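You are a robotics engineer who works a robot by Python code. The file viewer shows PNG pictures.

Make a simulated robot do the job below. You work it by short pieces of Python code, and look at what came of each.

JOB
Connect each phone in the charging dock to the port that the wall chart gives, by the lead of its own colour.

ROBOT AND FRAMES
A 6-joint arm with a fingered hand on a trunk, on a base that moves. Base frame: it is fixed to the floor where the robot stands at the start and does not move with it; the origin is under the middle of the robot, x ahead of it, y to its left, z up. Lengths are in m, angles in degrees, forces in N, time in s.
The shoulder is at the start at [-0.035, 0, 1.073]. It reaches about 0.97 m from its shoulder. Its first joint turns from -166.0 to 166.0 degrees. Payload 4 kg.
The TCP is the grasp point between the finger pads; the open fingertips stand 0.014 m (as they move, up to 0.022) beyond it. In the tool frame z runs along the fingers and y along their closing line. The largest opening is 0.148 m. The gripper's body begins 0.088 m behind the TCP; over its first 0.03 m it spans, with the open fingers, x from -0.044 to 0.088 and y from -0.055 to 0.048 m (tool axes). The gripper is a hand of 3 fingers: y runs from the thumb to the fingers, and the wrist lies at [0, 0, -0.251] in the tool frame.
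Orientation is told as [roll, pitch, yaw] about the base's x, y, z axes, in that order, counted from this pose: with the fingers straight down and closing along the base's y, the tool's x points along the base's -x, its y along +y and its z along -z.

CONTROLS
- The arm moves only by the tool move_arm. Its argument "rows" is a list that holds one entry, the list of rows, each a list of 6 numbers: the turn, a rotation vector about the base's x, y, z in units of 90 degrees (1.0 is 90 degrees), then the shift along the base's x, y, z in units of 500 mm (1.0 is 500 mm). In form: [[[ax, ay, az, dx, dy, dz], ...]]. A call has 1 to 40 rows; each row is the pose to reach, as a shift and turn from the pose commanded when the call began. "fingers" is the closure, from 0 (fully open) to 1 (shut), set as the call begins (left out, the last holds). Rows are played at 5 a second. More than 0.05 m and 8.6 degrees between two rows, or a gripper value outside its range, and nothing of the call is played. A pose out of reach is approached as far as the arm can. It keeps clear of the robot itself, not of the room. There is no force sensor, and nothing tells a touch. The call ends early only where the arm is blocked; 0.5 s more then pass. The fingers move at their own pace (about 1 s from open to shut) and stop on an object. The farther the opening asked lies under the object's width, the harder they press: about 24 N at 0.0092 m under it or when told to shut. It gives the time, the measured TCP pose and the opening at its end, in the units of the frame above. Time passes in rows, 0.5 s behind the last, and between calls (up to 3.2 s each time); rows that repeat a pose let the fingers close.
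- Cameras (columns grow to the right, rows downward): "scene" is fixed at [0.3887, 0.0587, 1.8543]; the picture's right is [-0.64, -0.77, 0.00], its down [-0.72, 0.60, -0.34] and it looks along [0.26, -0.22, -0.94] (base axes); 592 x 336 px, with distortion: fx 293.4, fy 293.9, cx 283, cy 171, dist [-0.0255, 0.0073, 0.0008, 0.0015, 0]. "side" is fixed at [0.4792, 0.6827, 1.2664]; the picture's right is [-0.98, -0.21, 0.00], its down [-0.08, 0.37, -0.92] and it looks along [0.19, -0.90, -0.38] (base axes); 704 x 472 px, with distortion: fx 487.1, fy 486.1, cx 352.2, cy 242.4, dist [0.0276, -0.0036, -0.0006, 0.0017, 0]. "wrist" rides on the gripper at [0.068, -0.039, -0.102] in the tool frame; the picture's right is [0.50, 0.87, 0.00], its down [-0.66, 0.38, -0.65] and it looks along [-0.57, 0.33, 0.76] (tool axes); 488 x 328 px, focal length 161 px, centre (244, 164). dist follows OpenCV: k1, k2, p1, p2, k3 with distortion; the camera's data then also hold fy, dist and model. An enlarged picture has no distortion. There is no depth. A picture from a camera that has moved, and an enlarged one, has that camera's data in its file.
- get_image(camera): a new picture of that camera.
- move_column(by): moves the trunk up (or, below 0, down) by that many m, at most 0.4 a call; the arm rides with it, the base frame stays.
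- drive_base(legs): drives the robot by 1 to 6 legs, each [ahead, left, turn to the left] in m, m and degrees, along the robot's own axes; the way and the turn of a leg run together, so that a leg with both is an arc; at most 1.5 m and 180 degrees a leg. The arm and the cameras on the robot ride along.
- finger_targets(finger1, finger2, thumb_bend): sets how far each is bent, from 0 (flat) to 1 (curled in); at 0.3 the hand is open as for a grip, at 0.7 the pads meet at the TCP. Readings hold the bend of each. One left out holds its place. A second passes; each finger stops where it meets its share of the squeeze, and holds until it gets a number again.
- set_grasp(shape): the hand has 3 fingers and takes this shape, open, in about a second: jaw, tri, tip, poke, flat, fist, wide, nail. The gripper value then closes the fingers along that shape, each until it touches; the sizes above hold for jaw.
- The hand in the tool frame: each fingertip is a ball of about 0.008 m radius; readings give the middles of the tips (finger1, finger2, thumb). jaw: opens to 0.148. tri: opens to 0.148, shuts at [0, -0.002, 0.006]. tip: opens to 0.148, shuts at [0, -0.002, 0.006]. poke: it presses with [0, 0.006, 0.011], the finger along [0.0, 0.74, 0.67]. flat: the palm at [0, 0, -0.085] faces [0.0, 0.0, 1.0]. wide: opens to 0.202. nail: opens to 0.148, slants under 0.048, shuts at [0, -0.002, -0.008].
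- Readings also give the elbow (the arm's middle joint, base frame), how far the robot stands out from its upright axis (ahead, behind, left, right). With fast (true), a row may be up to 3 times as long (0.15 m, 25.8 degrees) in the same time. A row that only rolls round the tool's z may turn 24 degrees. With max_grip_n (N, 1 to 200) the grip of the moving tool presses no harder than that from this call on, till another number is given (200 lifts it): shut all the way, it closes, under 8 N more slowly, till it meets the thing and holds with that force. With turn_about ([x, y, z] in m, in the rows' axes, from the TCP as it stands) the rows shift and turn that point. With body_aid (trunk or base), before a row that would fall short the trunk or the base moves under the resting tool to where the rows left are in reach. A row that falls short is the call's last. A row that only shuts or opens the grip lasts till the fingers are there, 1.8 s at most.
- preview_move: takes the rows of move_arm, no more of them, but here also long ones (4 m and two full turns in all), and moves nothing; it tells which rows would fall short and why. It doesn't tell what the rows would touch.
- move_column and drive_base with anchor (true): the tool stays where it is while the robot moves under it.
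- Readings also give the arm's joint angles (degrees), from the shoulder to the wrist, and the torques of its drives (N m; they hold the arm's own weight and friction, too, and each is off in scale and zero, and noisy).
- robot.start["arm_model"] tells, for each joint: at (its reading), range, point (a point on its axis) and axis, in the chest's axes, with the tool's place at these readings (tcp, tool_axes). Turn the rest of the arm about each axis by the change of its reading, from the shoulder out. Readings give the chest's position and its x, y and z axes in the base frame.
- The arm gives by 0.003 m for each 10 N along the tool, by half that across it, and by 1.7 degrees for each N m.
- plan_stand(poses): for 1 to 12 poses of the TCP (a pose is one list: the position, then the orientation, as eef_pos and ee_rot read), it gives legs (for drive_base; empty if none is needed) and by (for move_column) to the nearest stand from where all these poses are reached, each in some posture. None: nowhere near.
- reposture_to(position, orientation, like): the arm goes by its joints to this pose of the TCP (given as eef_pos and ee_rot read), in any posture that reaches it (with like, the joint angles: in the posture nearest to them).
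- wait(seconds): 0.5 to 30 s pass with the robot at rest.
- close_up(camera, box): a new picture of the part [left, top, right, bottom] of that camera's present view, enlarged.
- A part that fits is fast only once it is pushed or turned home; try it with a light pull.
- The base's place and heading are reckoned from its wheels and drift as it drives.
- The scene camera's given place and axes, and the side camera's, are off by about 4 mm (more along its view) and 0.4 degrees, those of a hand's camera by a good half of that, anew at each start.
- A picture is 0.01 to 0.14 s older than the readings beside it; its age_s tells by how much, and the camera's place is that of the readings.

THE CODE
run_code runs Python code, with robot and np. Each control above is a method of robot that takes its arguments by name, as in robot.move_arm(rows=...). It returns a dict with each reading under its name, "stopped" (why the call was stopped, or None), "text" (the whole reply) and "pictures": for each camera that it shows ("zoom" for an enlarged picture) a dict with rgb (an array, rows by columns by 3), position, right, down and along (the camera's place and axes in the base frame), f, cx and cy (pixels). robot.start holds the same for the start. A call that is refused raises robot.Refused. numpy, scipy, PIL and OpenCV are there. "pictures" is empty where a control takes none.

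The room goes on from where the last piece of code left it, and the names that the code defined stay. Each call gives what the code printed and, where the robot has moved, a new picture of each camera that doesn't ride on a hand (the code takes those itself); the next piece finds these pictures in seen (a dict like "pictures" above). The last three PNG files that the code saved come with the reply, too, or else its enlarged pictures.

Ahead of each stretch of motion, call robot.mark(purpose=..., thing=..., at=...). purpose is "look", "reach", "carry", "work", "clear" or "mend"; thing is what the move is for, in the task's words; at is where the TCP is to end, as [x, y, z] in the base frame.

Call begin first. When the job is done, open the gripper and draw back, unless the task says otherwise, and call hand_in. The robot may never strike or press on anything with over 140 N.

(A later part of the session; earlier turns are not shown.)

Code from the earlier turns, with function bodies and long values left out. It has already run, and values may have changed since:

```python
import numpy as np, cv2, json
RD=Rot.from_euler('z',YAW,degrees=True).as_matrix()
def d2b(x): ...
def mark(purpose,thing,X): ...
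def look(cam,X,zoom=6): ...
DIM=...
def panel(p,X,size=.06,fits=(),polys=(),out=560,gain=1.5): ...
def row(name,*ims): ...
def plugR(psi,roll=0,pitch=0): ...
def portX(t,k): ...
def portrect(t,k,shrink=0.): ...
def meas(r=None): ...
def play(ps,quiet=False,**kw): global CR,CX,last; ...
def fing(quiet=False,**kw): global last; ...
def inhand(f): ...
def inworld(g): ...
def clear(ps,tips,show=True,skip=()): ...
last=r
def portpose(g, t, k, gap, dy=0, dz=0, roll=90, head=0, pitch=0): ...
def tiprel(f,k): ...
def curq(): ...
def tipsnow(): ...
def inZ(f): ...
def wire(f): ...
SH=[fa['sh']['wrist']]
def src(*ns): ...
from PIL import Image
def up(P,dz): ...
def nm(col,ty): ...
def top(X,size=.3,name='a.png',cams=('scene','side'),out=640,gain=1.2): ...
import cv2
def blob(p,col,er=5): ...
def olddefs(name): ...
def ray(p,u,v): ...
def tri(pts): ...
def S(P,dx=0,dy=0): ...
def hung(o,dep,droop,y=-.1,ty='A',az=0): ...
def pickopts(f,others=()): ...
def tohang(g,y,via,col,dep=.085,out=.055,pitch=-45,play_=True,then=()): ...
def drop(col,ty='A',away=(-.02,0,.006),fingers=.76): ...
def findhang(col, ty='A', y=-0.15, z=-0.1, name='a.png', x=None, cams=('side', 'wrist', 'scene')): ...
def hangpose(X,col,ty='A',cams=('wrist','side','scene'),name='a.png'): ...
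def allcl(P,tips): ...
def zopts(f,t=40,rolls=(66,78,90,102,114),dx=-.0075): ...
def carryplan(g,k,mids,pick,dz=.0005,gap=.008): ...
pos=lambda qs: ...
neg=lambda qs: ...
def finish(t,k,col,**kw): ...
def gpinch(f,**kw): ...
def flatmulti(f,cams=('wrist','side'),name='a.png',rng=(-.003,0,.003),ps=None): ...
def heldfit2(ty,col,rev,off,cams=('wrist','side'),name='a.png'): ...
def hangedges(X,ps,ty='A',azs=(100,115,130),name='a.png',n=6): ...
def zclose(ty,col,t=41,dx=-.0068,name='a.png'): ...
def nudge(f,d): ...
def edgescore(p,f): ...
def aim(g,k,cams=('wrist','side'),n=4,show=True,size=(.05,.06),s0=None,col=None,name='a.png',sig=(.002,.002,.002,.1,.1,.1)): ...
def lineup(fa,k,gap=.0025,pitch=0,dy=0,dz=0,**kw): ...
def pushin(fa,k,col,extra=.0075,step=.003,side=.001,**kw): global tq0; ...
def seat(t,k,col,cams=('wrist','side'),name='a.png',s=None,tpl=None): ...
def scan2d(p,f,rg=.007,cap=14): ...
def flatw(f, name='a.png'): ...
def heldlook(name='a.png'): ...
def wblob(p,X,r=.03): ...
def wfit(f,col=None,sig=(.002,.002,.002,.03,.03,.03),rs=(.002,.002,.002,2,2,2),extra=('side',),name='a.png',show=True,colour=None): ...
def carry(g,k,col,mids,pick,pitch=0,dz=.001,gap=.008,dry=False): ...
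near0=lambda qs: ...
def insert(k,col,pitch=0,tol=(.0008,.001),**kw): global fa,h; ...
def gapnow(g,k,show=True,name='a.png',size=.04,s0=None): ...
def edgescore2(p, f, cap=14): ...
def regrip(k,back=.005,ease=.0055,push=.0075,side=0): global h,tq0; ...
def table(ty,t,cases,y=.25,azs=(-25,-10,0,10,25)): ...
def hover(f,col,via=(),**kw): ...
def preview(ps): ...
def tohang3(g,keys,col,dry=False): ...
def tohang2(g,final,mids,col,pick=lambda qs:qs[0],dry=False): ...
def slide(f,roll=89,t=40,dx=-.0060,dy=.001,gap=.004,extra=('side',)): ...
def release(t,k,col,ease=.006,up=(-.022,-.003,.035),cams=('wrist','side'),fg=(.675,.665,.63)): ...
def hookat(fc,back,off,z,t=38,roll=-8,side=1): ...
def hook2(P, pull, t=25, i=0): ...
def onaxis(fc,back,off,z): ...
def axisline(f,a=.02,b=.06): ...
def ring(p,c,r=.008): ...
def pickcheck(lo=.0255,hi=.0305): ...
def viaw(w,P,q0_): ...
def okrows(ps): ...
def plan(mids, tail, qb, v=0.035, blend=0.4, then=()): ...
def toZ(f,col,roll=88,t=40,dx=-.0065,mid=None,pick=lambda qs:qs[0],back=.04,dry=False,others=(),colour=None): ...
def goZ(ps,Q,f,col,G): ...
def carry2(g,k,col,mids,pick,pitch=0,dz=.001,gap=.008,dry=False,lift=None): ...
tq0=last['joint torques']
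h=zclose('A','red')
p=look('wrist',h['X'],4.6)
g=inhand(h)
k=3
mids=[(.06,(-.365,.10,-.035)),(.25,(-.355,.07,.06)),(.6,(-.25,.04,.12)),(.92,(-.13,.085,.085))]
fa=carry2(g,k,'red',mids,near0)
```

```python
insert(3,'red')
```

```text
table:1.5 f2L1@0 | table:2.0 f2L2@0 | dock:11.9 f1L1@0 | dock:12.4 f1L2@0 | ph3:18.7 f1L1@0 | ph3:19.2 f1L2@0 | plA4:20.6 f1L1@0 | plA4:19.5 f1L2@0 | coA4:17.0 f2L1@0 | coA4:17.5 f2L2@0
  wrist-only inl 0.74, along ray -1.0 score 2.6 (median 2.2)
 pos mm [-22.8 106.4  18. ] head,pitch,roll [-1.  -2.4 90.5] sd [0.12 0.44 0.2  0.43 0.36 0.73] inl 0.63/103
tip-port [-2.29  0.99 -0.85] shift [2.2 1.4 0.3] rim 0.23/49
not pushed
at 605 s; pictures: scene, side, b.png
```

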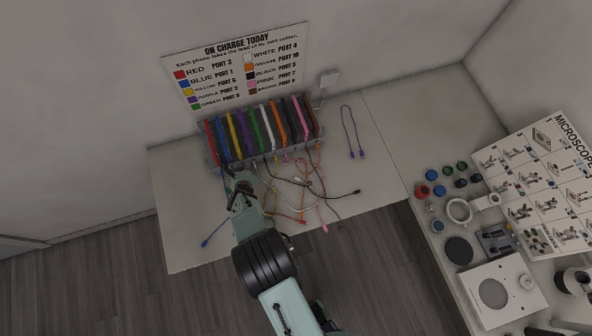

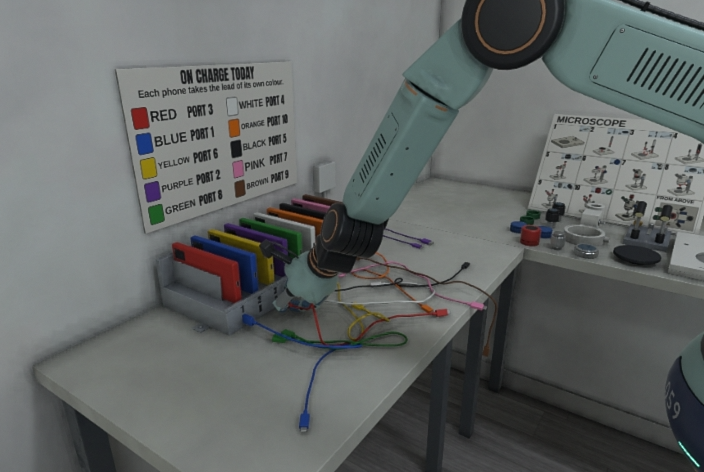

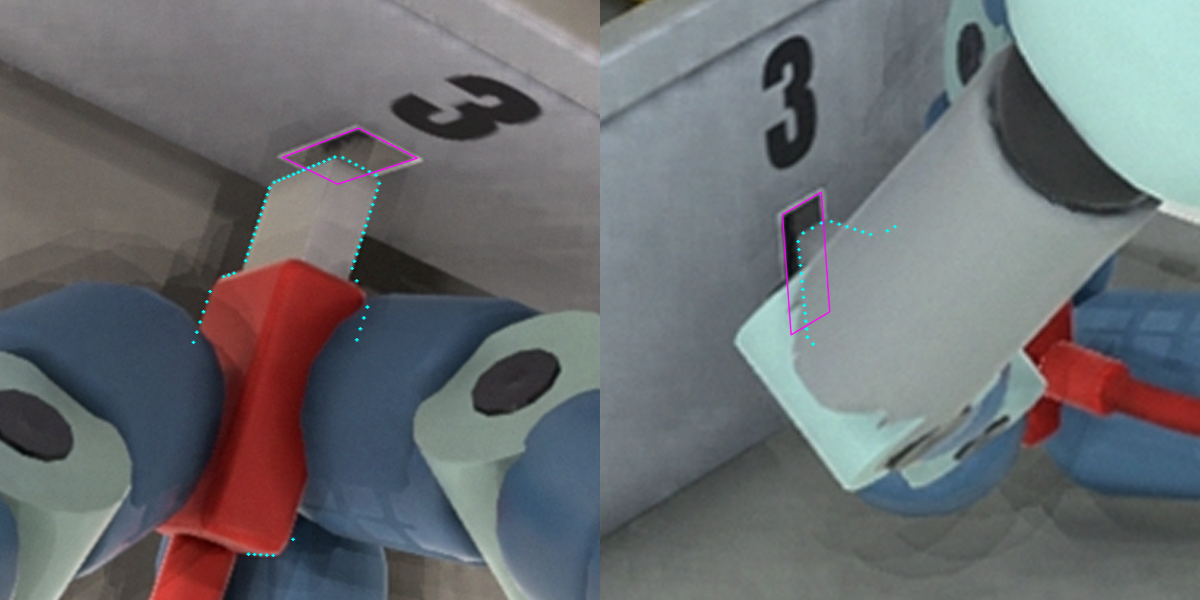

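```python
insert(3,'red')
```

```text
table:0.3 f2L1@1 | table:0.8 f2L2@1 | dock:12.4 f1L1@0 | dock:12.9 f1L2@0 | ph3:19.3 f1L1@0 | ph3:19.8 f1L2@0 | plA4:19.8 f1L1@1 | plA4:18.4 f1L2@1 | coA4:15.2 f2L1@1 | coA4:15.7 f2L2@1
  wrist-only inl 0.78, along ray -1.0 score 3.0 (median 2.2)
 pos mm [-23.2 104.3  18.5] head,pitch,roll [ 0.1  1.6 89.4] sd [0.16 0.42 0.18 0.46 0.35 0.74] inl 0.65/105
tip-port [-2.68 -0.73  1.09] shift [2.4 0.4 0.8] rim 0.25/48
not pushed
at 605 s; pictures: scene, side, b.png
```

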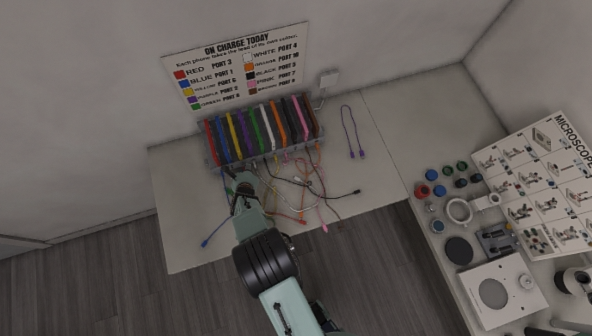

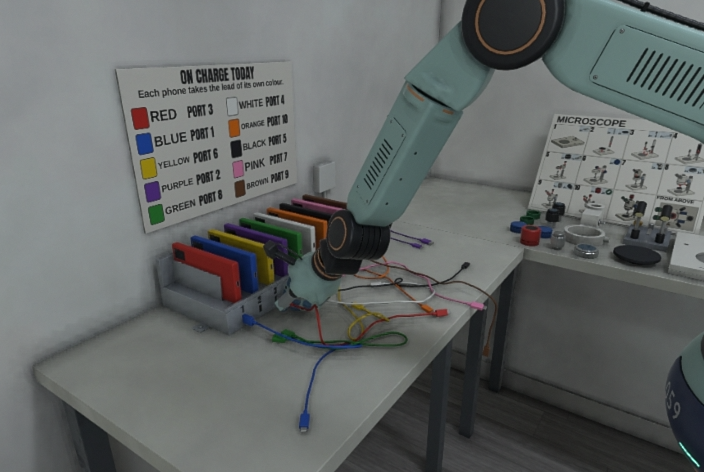

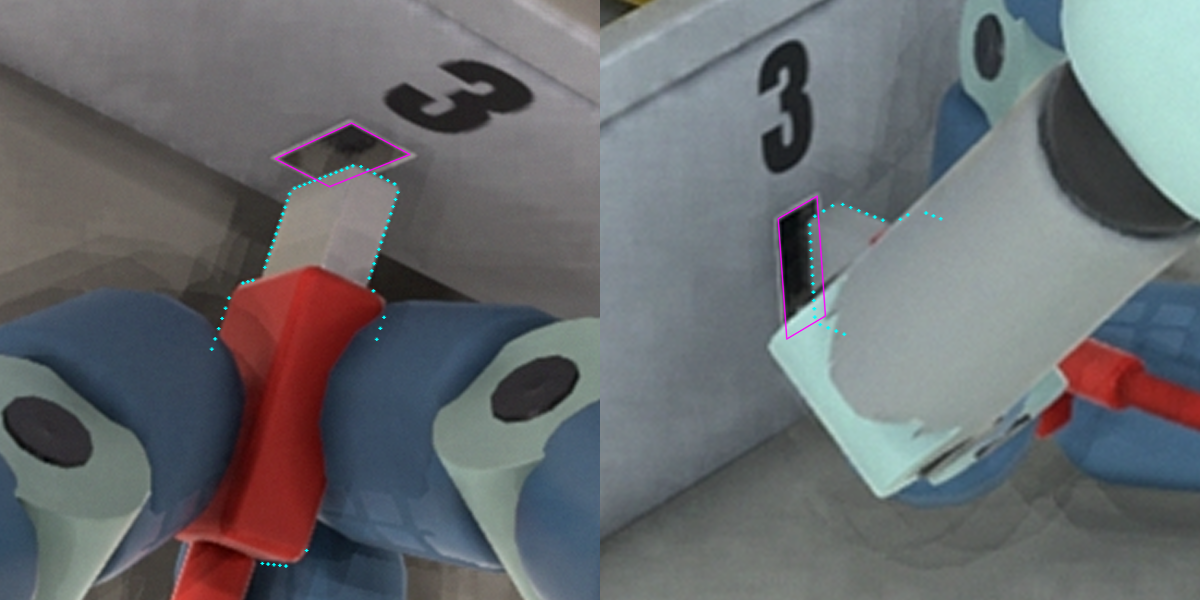

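```python
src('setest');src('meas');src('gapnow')
def pushin(fa,k,col,extra=.0075,step=.003,side=.001,gain=1.,**kw):
    global tq0
    e=tiprel(fa,k);L=-e[0]+fa['d'][3]+extra;X0,R0c=meas();tq0=last['joint torques'];SH[0]=fa['sh']['wrist'];mark('work',nm(col,fa['ty']),X0+RD[:,0]*(L-extra))
    xs=np.r_[np.arange(.0008,L-.001,step),L];play([(X0+RD@np.array([x,-e[1]*gain-side*np.clip((x+e[0]-.003)/.005,0,1),-e[2]*gain]),R0c) for x in xs])
    SH[0]=SH[0]+RD@np.array([-extra*.7,0,0]);h=gapnow(fa['g'],k,**kw);inZ(inworld(h['g']));return h
h=pushin(fa,3,'red',gain=.65)
```

```text
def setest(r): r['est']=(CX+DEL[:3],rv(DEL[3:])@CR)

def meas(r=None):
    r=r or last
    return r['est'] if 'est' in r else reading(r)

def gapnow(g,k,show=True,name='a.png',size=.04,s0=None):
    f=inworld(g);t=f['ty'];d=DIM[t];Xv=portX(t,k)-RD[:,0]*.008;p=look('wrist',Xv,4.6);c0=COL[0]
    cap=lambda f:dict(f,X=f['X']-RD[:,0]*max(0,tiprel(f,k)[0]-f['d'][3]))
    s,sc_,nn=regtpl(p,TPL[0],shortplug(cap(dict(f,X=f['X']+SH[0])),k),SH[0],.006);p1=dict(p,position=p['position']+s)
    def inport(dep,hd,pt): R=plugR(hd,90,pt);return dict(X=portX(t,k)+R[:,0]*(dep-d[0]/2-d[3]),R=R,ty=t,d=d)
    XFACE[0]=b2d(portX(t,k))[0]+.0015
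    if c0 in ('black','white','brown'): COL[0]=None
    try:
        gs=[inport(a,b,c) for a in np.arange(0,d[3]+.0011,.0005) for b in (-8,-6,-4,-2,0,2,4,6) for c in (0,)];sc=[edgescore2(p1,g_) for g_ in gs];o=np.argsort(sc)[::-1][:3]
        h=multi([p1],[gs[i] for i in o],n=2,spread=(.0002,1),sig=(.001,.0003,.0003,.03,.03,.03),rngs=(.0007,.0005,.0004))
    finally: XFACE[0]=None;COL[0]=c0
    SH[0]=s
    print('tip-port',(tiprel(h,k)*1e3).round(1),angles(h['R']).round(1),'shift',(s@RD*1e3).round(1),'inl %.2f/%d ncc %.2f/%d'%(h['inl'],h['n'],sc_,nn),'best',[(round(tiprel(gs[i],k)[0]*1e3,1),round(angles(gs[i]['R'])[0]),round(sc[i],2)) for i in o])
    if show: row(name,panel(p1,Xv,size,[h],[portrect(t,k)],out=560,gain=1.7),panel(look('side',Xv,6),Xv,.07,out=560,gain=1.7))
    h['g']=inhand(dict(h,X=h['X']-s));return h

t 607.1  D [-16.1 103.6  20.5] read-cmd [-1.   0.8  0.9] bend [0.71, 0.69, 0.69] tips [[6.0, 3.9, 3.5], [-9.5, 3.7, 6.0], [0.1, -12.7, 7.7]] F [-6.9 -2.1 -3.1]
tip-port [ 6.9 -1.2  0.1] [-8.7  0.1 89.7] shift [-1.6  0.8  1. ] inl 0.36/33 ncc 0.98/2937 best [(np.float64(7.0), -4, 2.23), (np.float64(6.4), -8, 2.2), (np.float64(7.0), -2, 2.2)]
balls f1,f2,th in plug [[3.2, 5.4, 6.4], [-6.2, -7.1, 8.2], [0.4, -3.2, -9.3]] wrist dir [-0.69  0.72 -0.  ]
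at 607 s; pictures: scene, side, a.png
```

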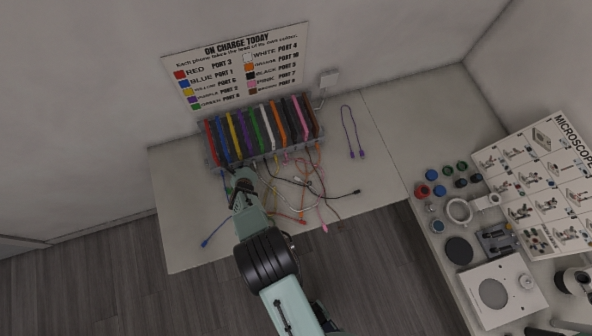

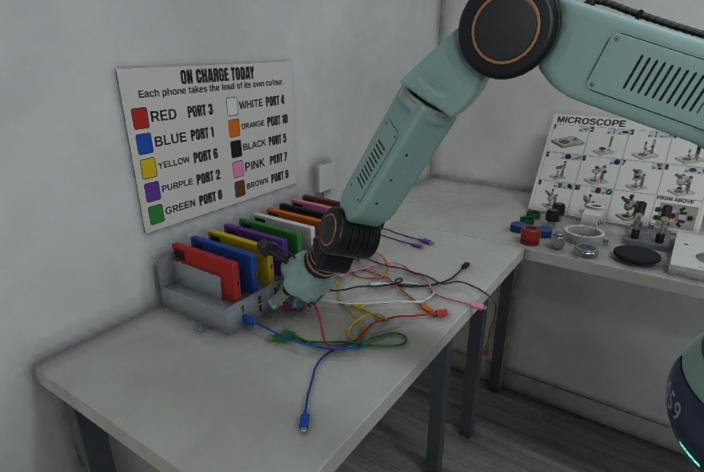

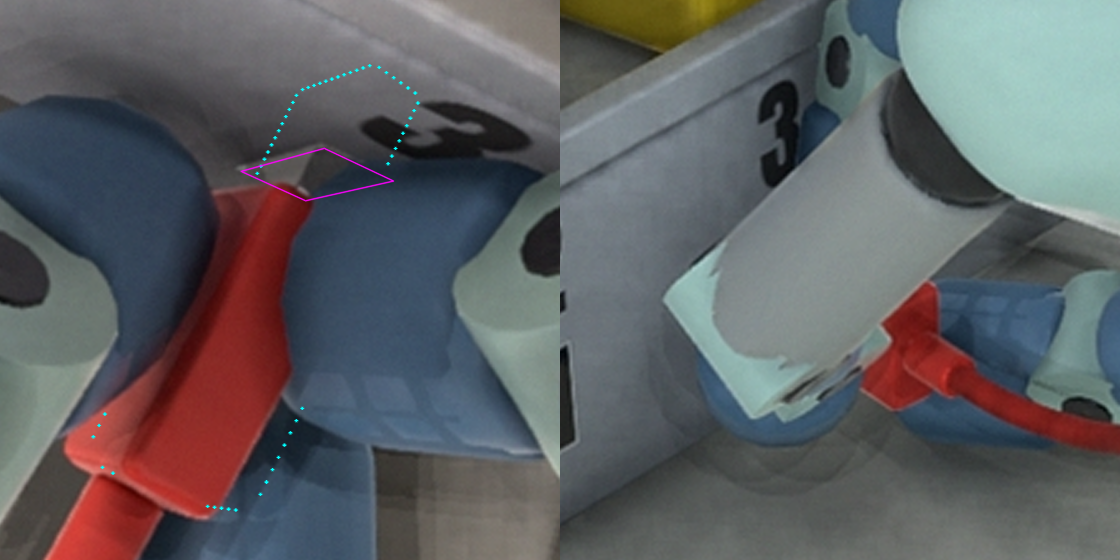

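```python
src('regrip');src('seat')
X0,R0c=meas();play([(X0+RD@np.array([-.0005,-.0025,0]),R0c),(X0+RD@np.array([.001,-.003,0]),R0c)]);h=gapnow(h['g'],3);inZ(inworld(h['g']))
```

```text
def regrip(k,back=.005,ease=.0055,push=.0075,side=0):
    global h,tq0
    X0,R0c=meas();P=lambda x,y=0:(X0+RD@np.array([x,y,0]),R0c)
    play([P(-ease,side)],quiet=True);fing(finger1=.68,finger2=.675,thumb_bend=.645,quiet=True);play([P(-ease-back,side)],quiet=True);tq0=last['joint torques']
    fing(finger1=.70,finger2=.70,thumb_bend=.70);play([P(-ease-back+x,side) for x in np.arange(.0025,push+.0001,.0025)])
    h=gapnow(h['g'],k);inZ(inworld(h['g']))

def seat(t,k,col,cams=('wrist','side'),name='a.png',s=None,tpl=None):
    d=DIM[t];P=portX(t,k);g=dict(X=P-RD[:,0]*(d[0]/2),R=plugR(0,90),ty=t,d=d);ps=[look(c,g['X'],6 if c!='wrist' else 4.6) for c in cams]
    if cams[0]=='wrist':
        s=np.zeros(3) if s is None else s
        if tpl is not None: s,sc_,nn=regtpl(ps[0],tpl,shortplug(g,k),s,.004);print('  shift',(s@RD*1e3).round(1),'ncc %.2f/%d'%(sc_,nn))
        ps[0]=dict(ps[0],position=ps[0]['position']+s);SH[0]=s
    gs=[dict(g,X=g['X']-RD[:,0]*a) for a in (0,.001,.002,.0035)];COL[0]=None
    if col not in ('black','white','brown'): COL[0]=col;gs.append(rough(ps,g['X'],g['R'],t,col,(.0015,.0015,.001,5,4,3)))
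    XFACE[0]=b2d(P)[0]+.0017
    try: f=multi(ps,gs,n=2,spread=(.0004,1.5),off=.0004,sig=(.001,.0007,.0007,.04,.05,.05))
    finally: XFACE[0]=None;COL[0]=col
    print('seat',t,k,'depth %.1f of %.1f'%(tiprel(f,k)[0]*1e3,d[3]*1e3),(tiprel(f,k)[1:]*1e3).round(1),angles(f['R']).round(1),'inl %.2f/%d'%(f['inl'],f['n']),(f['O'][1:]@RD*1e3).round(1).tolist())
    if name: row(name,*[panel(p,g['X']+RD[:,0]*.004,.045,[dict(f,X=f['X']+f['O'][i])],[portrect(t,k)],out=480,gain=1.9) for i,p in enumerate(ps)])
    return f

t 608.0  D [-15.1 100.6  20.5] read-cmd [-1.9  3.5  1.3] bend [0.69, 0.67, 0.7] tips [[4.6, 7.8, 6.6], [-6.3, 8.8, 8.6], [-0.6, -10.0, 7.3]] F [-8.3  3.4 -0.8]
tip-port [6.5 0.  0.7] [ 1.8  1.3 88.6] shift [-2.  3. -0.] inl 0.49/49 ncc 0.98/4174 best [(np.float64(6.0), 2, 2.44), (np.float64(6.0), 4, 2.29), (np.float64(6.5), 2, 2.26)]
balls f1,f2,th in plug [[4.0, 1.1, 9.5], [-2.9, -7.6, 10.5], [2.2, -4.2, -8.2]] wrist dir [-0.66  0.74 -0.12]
at 608 s; pictures: scene, side, a.png
```

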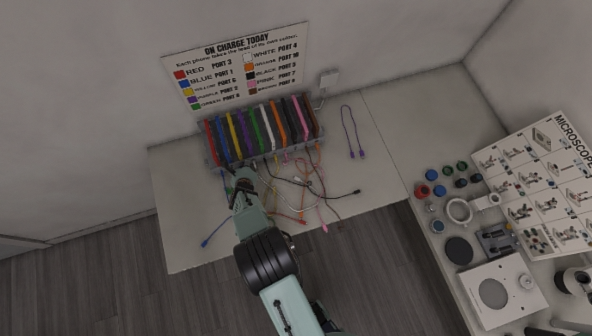

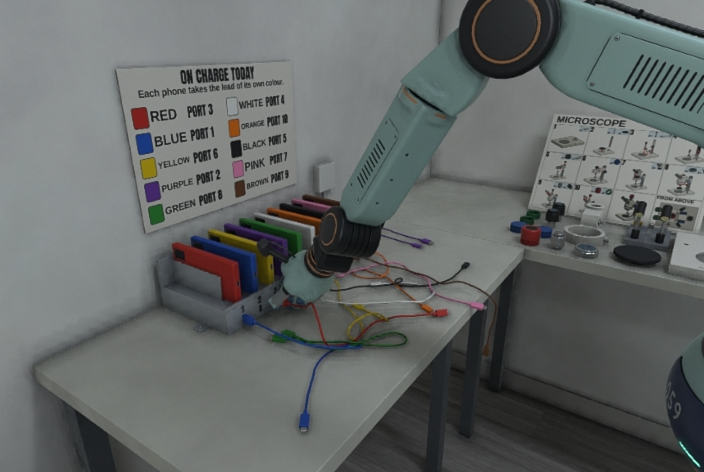

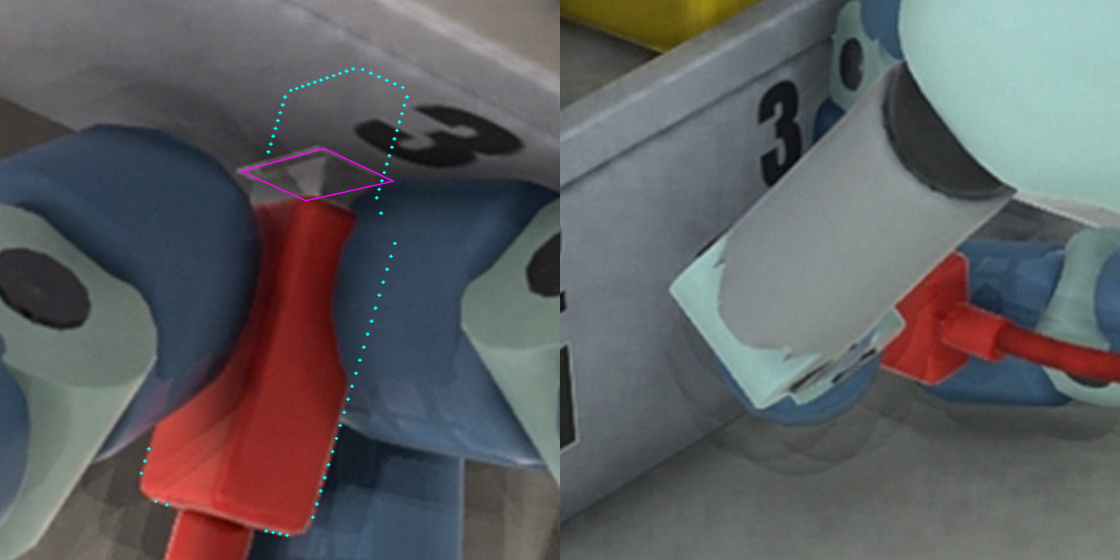

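```python
def regrip(k,back=.005,ease=.0055,push=.0075,side=0,dz=0,fg=(.68,.675,.645),side2=0):
    global h,tq0
    X0,R0c=meas();P=lambda x,y=0,z=0:(X0+RD@np.array([x,y,z]),R0c)
    play([P(-ease,side)],quiet=True);fing(finger1=fg[0],finger2=fg[1],thumb_bend=fg[2],quiet=True);play([P(-ease-back,side,dz)],quiet=True);tq0=last['joint torques']
    fing(finger1=.70,finger2=.70,thumb_bend=.70);play([P(-ease-back+x,side+side2*x/push,dz) for x in np.arange(.0025,push+.0001,.0025)])
    h=gapnow(h['g'],k);inZ(inworld(h['g']))
regrip(3,back=.0075,ease=.004,push=.01,side=.0012,dz=.002,side2=-.001)
```

```text
t 611.9  D [-26.6 101.8  22.5] read-cmd [0.4 1.7 0.5] bend [0.67, 0.68, 0.7] tips [[8.4, 6.6, 7.9], [-7.9, 6.9, 8.0], [-0.1, -10.1, 8.1]] F [-3.4  1.   1.9]
t 613.0  D [-16.6 100.8  22.5] read-cmd [-3.2  3.3  1.8] bend [0.68, 0.67, 0.7] tips [[8.3, 6.7, 8.0], [-9.5, 7.0, 8.1], [-0.1, -10.1, 8.1]] F [-15.7   1.7   1.8]
tip-port [9.3 0.3 0.2] [ 0.1  0.7 88.2] shift [-3.5  1.7 -0. ] inl 0.66/41 ncc 0.97/3945 best [(np.float64(9.0), 0, 2.22), (np.float64(8.5), -2, 2.21), (np.float64(8.5), 0, 2.2)]
balls f1,f2,th in plug [[2.3, 4.8, 10.3], [-10.8, -7.3, 10.6], [-2.8, -2.0, -6.4]] wrist dir [-0.67  0.73 -0.09]
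at 613 s; pictures: scene, side, a.png
```

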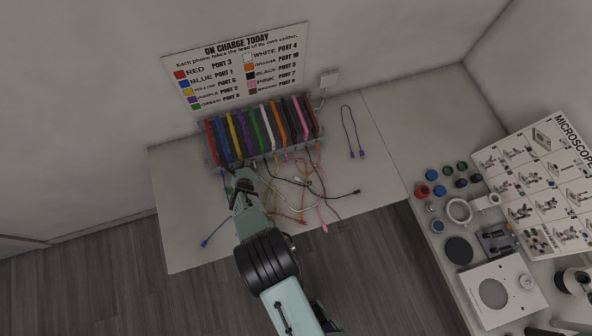

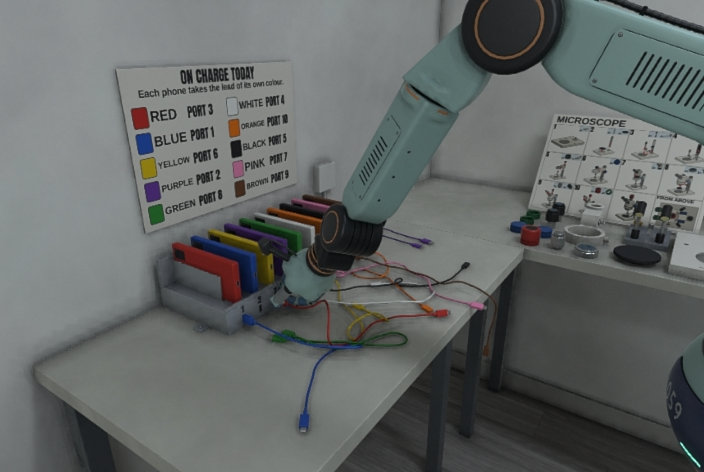

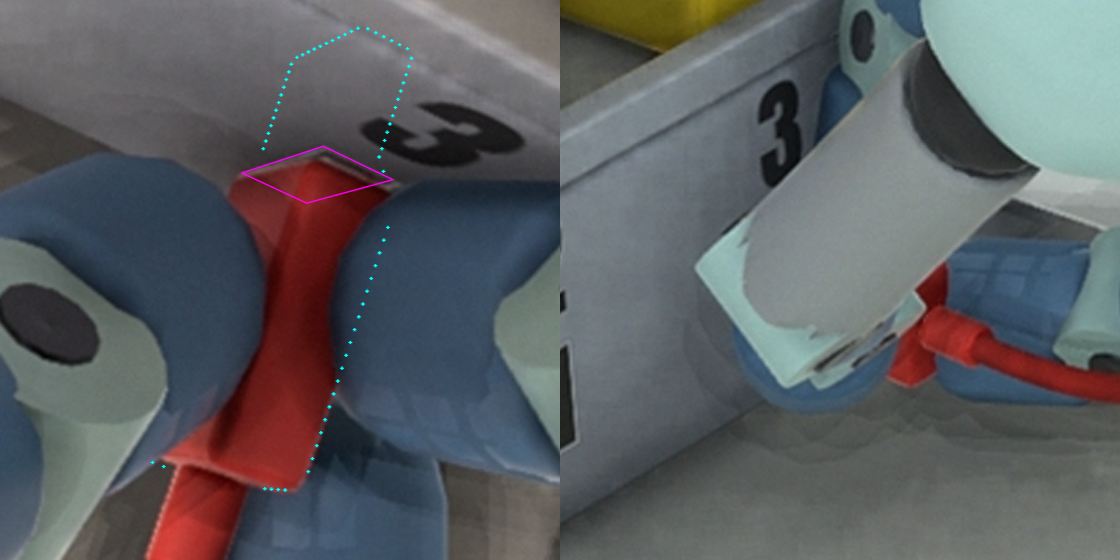

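```python
Xv=portX('A',3);p=look('wrist',Xv,6);p1=dict(p,position=p['position']+SH[0])
gflush=dict(X=Xv-RD[:,0]*.0115,R=plugR(0,90),ty='A',d=DIM['A'])
row('a.png',panel(p1,Xv,.025,out=600,gain=2.2),panel(p1,Xv,.025,[],wire(gflush)[:6]+[portrect('A',3)],out=600,gain=2.2));print(DIM)
```

```text
{'A': array([0.023 , 0.0158, 0.0079, 0.009 , 0.012 , 0.0043, 0.0012, 0.0002]), 'C': array([0.023 , 0.012 , 0.0065, 0.0064, 0.0082, 0.0023, 0.0012, 0.0008])}
at 613 s; pictures: a.png
```

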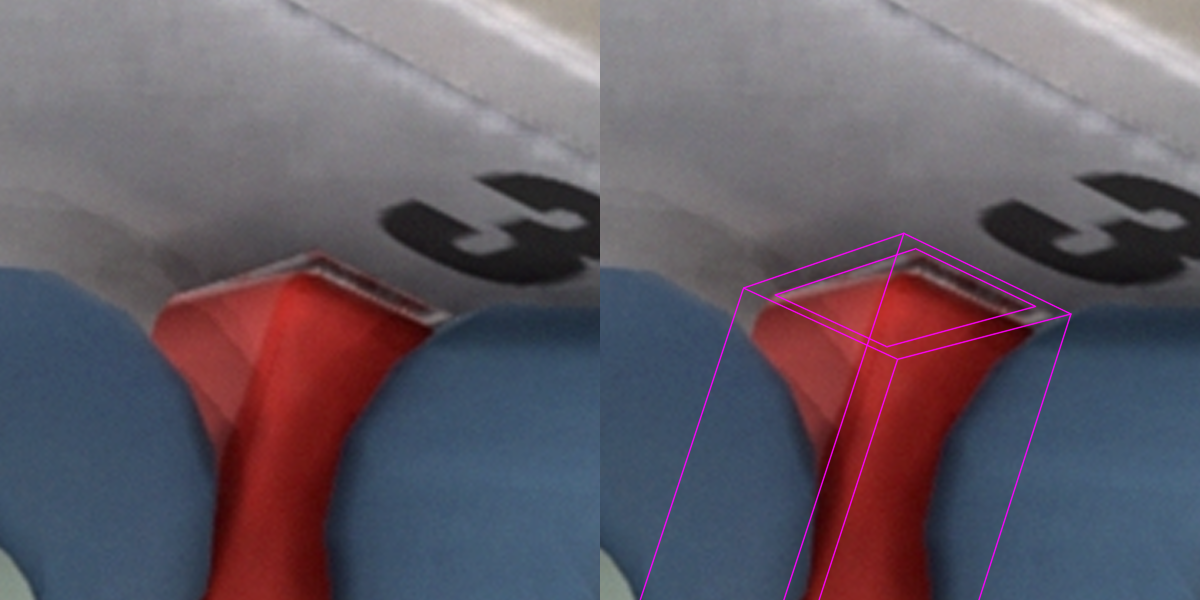

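```python
X0,R0c=meas();clear([(X0+SH[0],R0c)],tipsnow());
p=look('side',Xv+[0,0,.015],6);q=look('wrist',Xv+[0,0,.02],2.5)
row('a.png',panel(p,Xv+[0,0,.015],.08,out=600,gain=1.7),panel(q,Xv+[0,0,.02],.1,out=600,gain=1.9))
```

```text
table:0.7 f2L1@0 | table:1.2 f2L2@0 | dock:-2.7 f1L1@0 | dock:-2.2 f1L2@0 | ph3:6.1 f1L1@0 | ph3:6.6 f1L2@0 | plA4:18.9 f2L1@0 | plA4:17.4 f2L2@0 | coA4:12.7 f2L1@0 | coA4:13.2 f2L2@0
at 613 s; pictures: a.png
```

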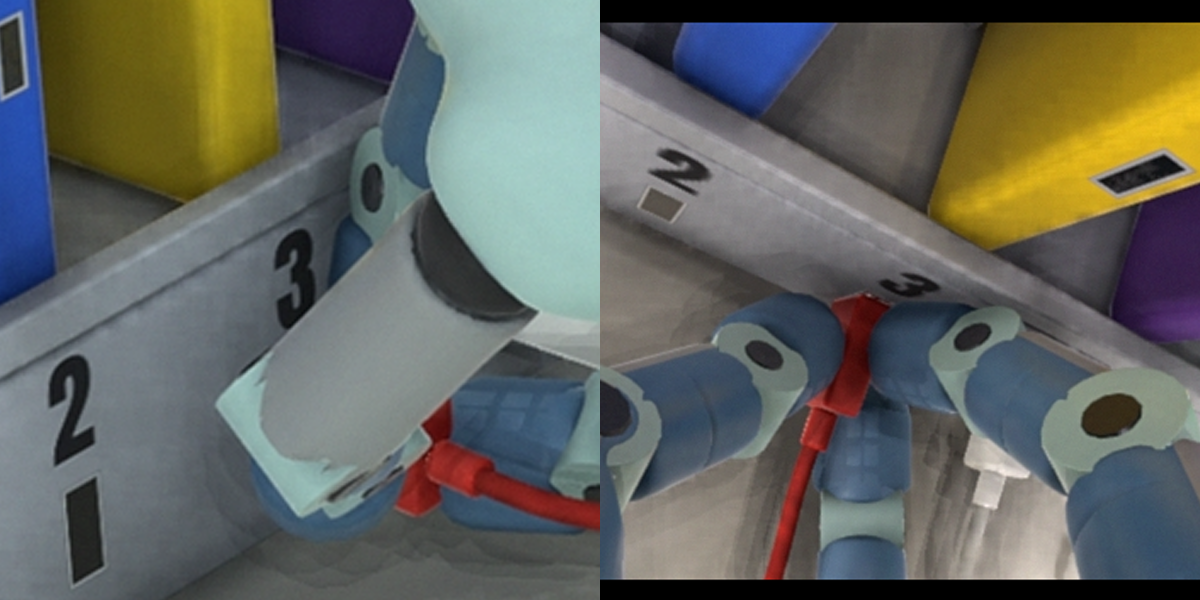

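```python
regrip(3,back=.0065,ease=.0045,push=.0075,side=.0005,dz=.001,side2=-.0005)
X0,R0c=meas();clear([(X0+SH[0],R0c)],tipsnow());p=look('wrist',Xv,6);p1=dict(p,position=p['position']+SH[0])
row('b.png',panel(p1,Xv,.025,out=500,gain=2.2),panel(p1,Xv,.025,[],wire(gflush)[:6]+[portrect('A',3)],out=500,gain=2.2))
```

```text
t 617.0  D [-27.6 101.3  23.5] read-cmd [2.2 0.9 0.9] bend [0.7, 0.69, 0.69] tips [[6.3, 6.0, 6.6], [-9.2, 3.8, 6.0], [-0.1, -13.1, 7.3]] F [-5.3  0.5  0.9]
t 618.1  D [-20.1 100.8  23.5] read-cmd [-3.5  4.7  0. ] bend [0.69, 0.67, 0.7] tips [[6.5, 9.0, 5.2], [-7.9, 9.4, 6.7], [-0.3, -10.5, 8.5]] F [-16.    5.1  -0.2]
tip-port [10.1  0.1  0. ] [ 1.4 -0.3 89.5] shift [-3.1  3.1 -0.5] inl 0.38/34 ncc 0.98/6602 best [(np.float64(9.5), 0, 2.52), (np.float64(9.5), -2, 2.47), (np.float64(9.5), 2, 2.36)]
balls f1,f2,th in plug [[-5.4, 6.4, 10.1], [-14.8, -4.6, 10.6], [-6.3, -2.3, -8.9]] wrist dir [-0.69  0.72 -0.12]
table:2.3 f2L1@0 | table:2.8 f2L2@0 | dock:2.2 f1L1@0 | dock:2.7 f1L2@0 | ph3:9.6 f1L1@0 | ph3:10.1 f1L2@0 | plA4:21.8 f1L1@0 | plA4:18.4 f2L2@0 | coA4:14.1 f2L1@0 | coA4:14.6 f2L2@0
at 618 s; pictures: scene, side, a.png, b.png
```

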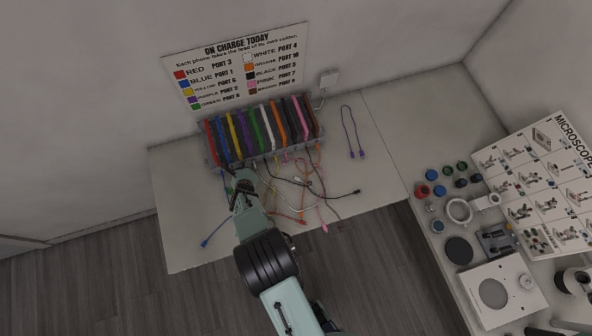

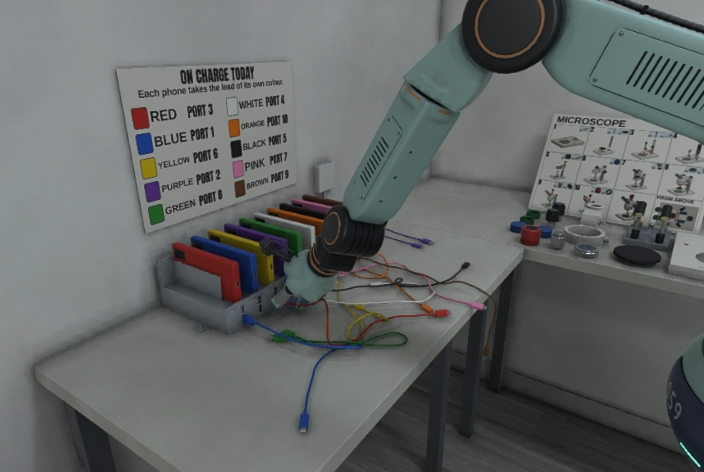

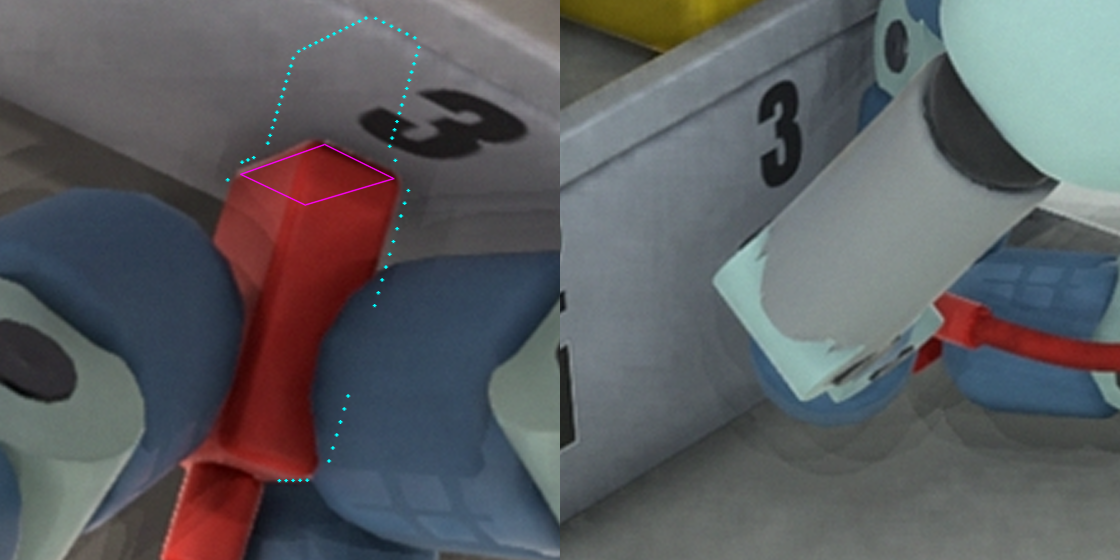

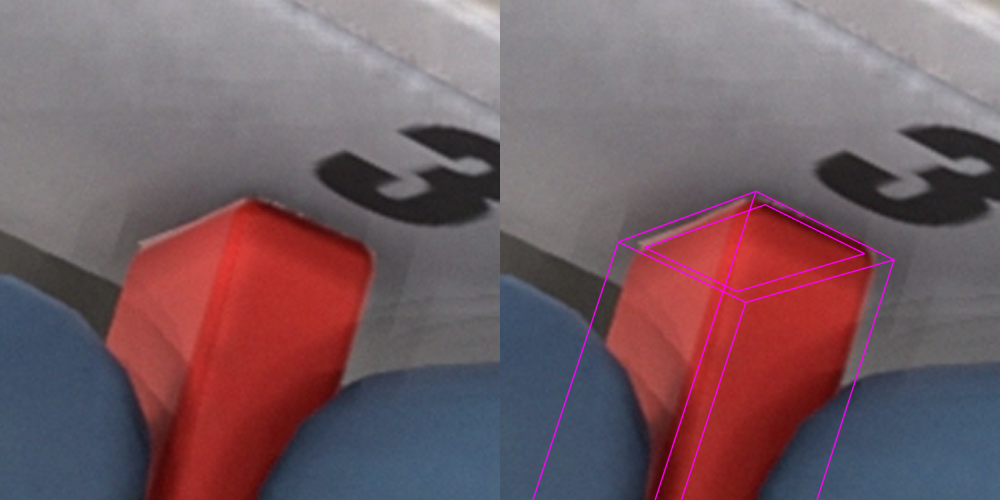

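```python
fs=finish('A',3,'red',ease=.005)
```

```text
dock:6.3 f1L1@0 | dock:6.8 f1L2@0 | ph3:15.1 f1L1@0 | ph3:15.6 f1L2@0 | plA4:19.4 f1L1@0 | plA4:11.2 nail2@1 | coA4:6.7 f2L1@1 | coA4:7.2 f2L2@1
  shift [3.  1.6 0.7] ncc 0.98/5881
seat A 3 depth 9.2 of 9.0 [0.5 0.4] [ 2.3  0.2 87.2] inl 0.72/90 [[0.0, 0.1, -0.1]]
at 621 s; pictures: scene, side, c.png, a.png, b.png
```

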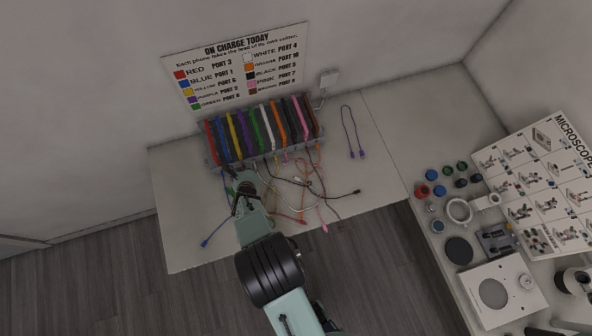

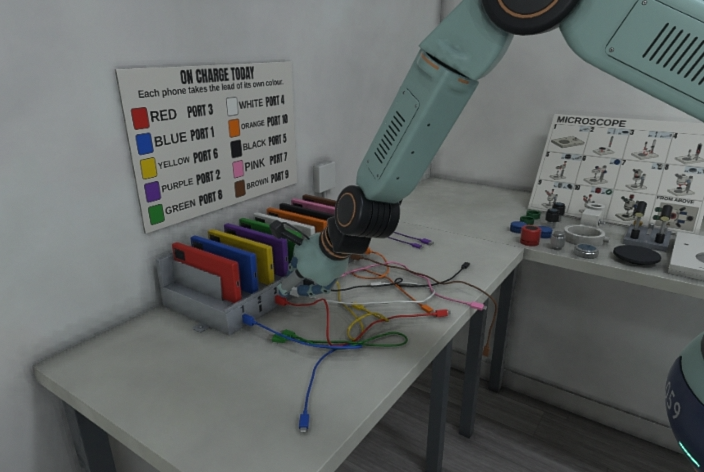

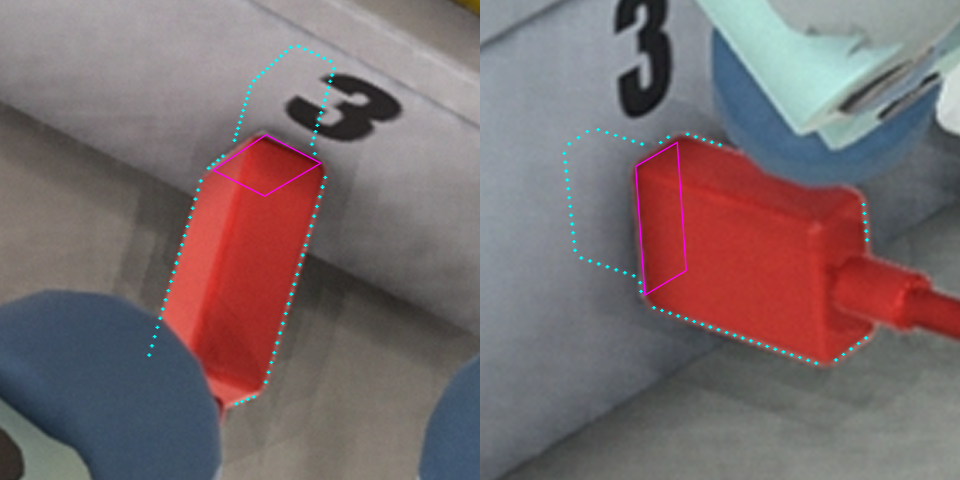

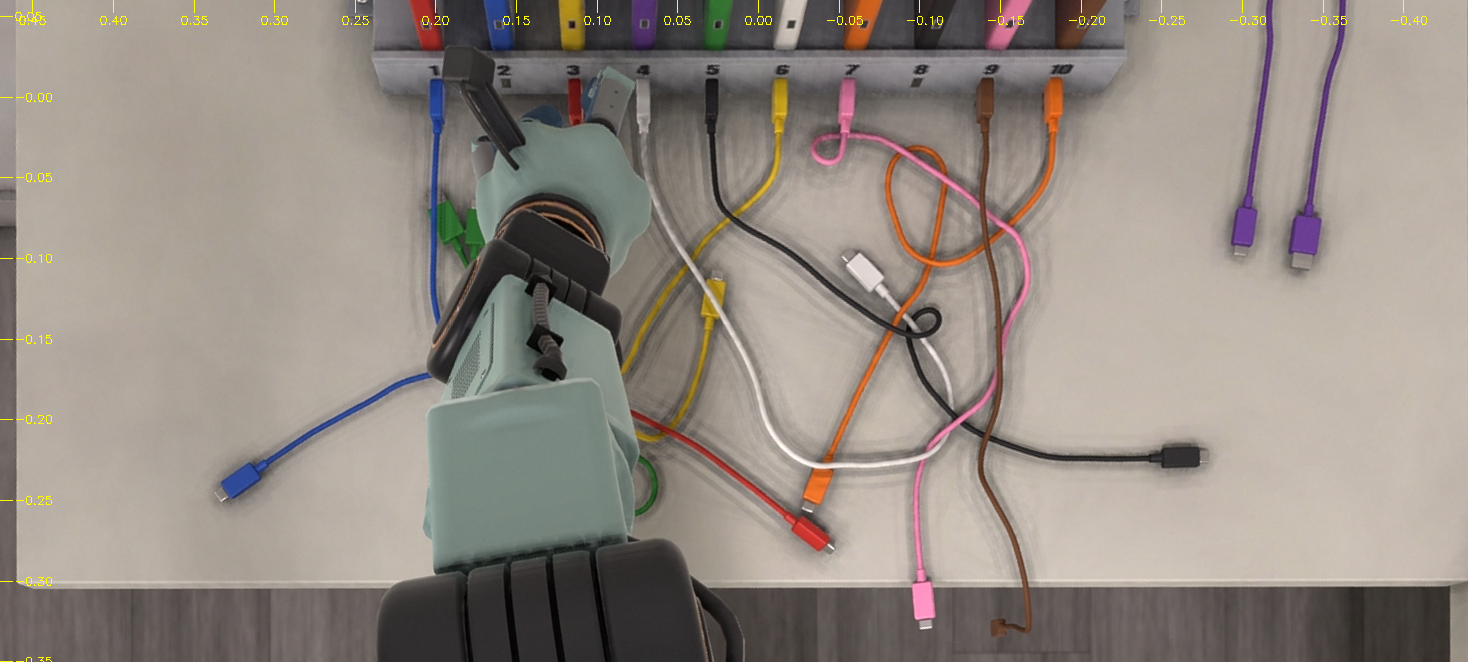

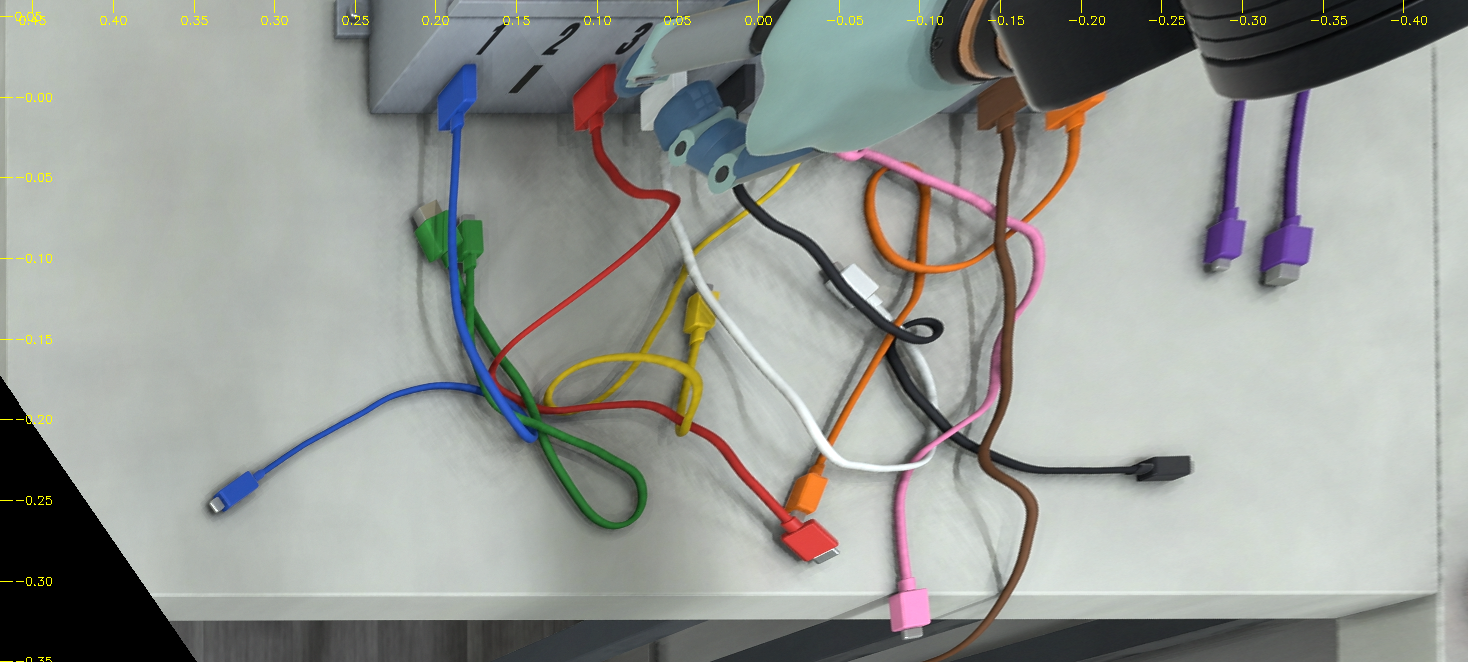

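```python
Xc=d2b([-.17,.15,.01]);p=look('side',Xc,4.2);Image.fromarray(np.clip(cv2.resize(p['rgb'],None,fx=2,fy=2,interpolation=cv2.INTER_CUBIC)*1.5,0,255).astype(np.uint8)).save('a.png')
Xc=d2b([-.18,.15,.01]);p=look('side',Xc,6);row('b.png',panel(p,Xc,.10,out=900,gain=1.5))
p=robot.get_image(camera='wrist')['pictures']['wrist'];Image.fromarray(np.clip(cv2.resize(p['rgb'],None,fx=2.4,fy=2.4,interpolation=cv2.INTER_CUBIC)*1.5,0,255).astype(np.uint8)).save('c.png')
```

```text
at 621 s; pictures: a.png, b.png, c.png
```

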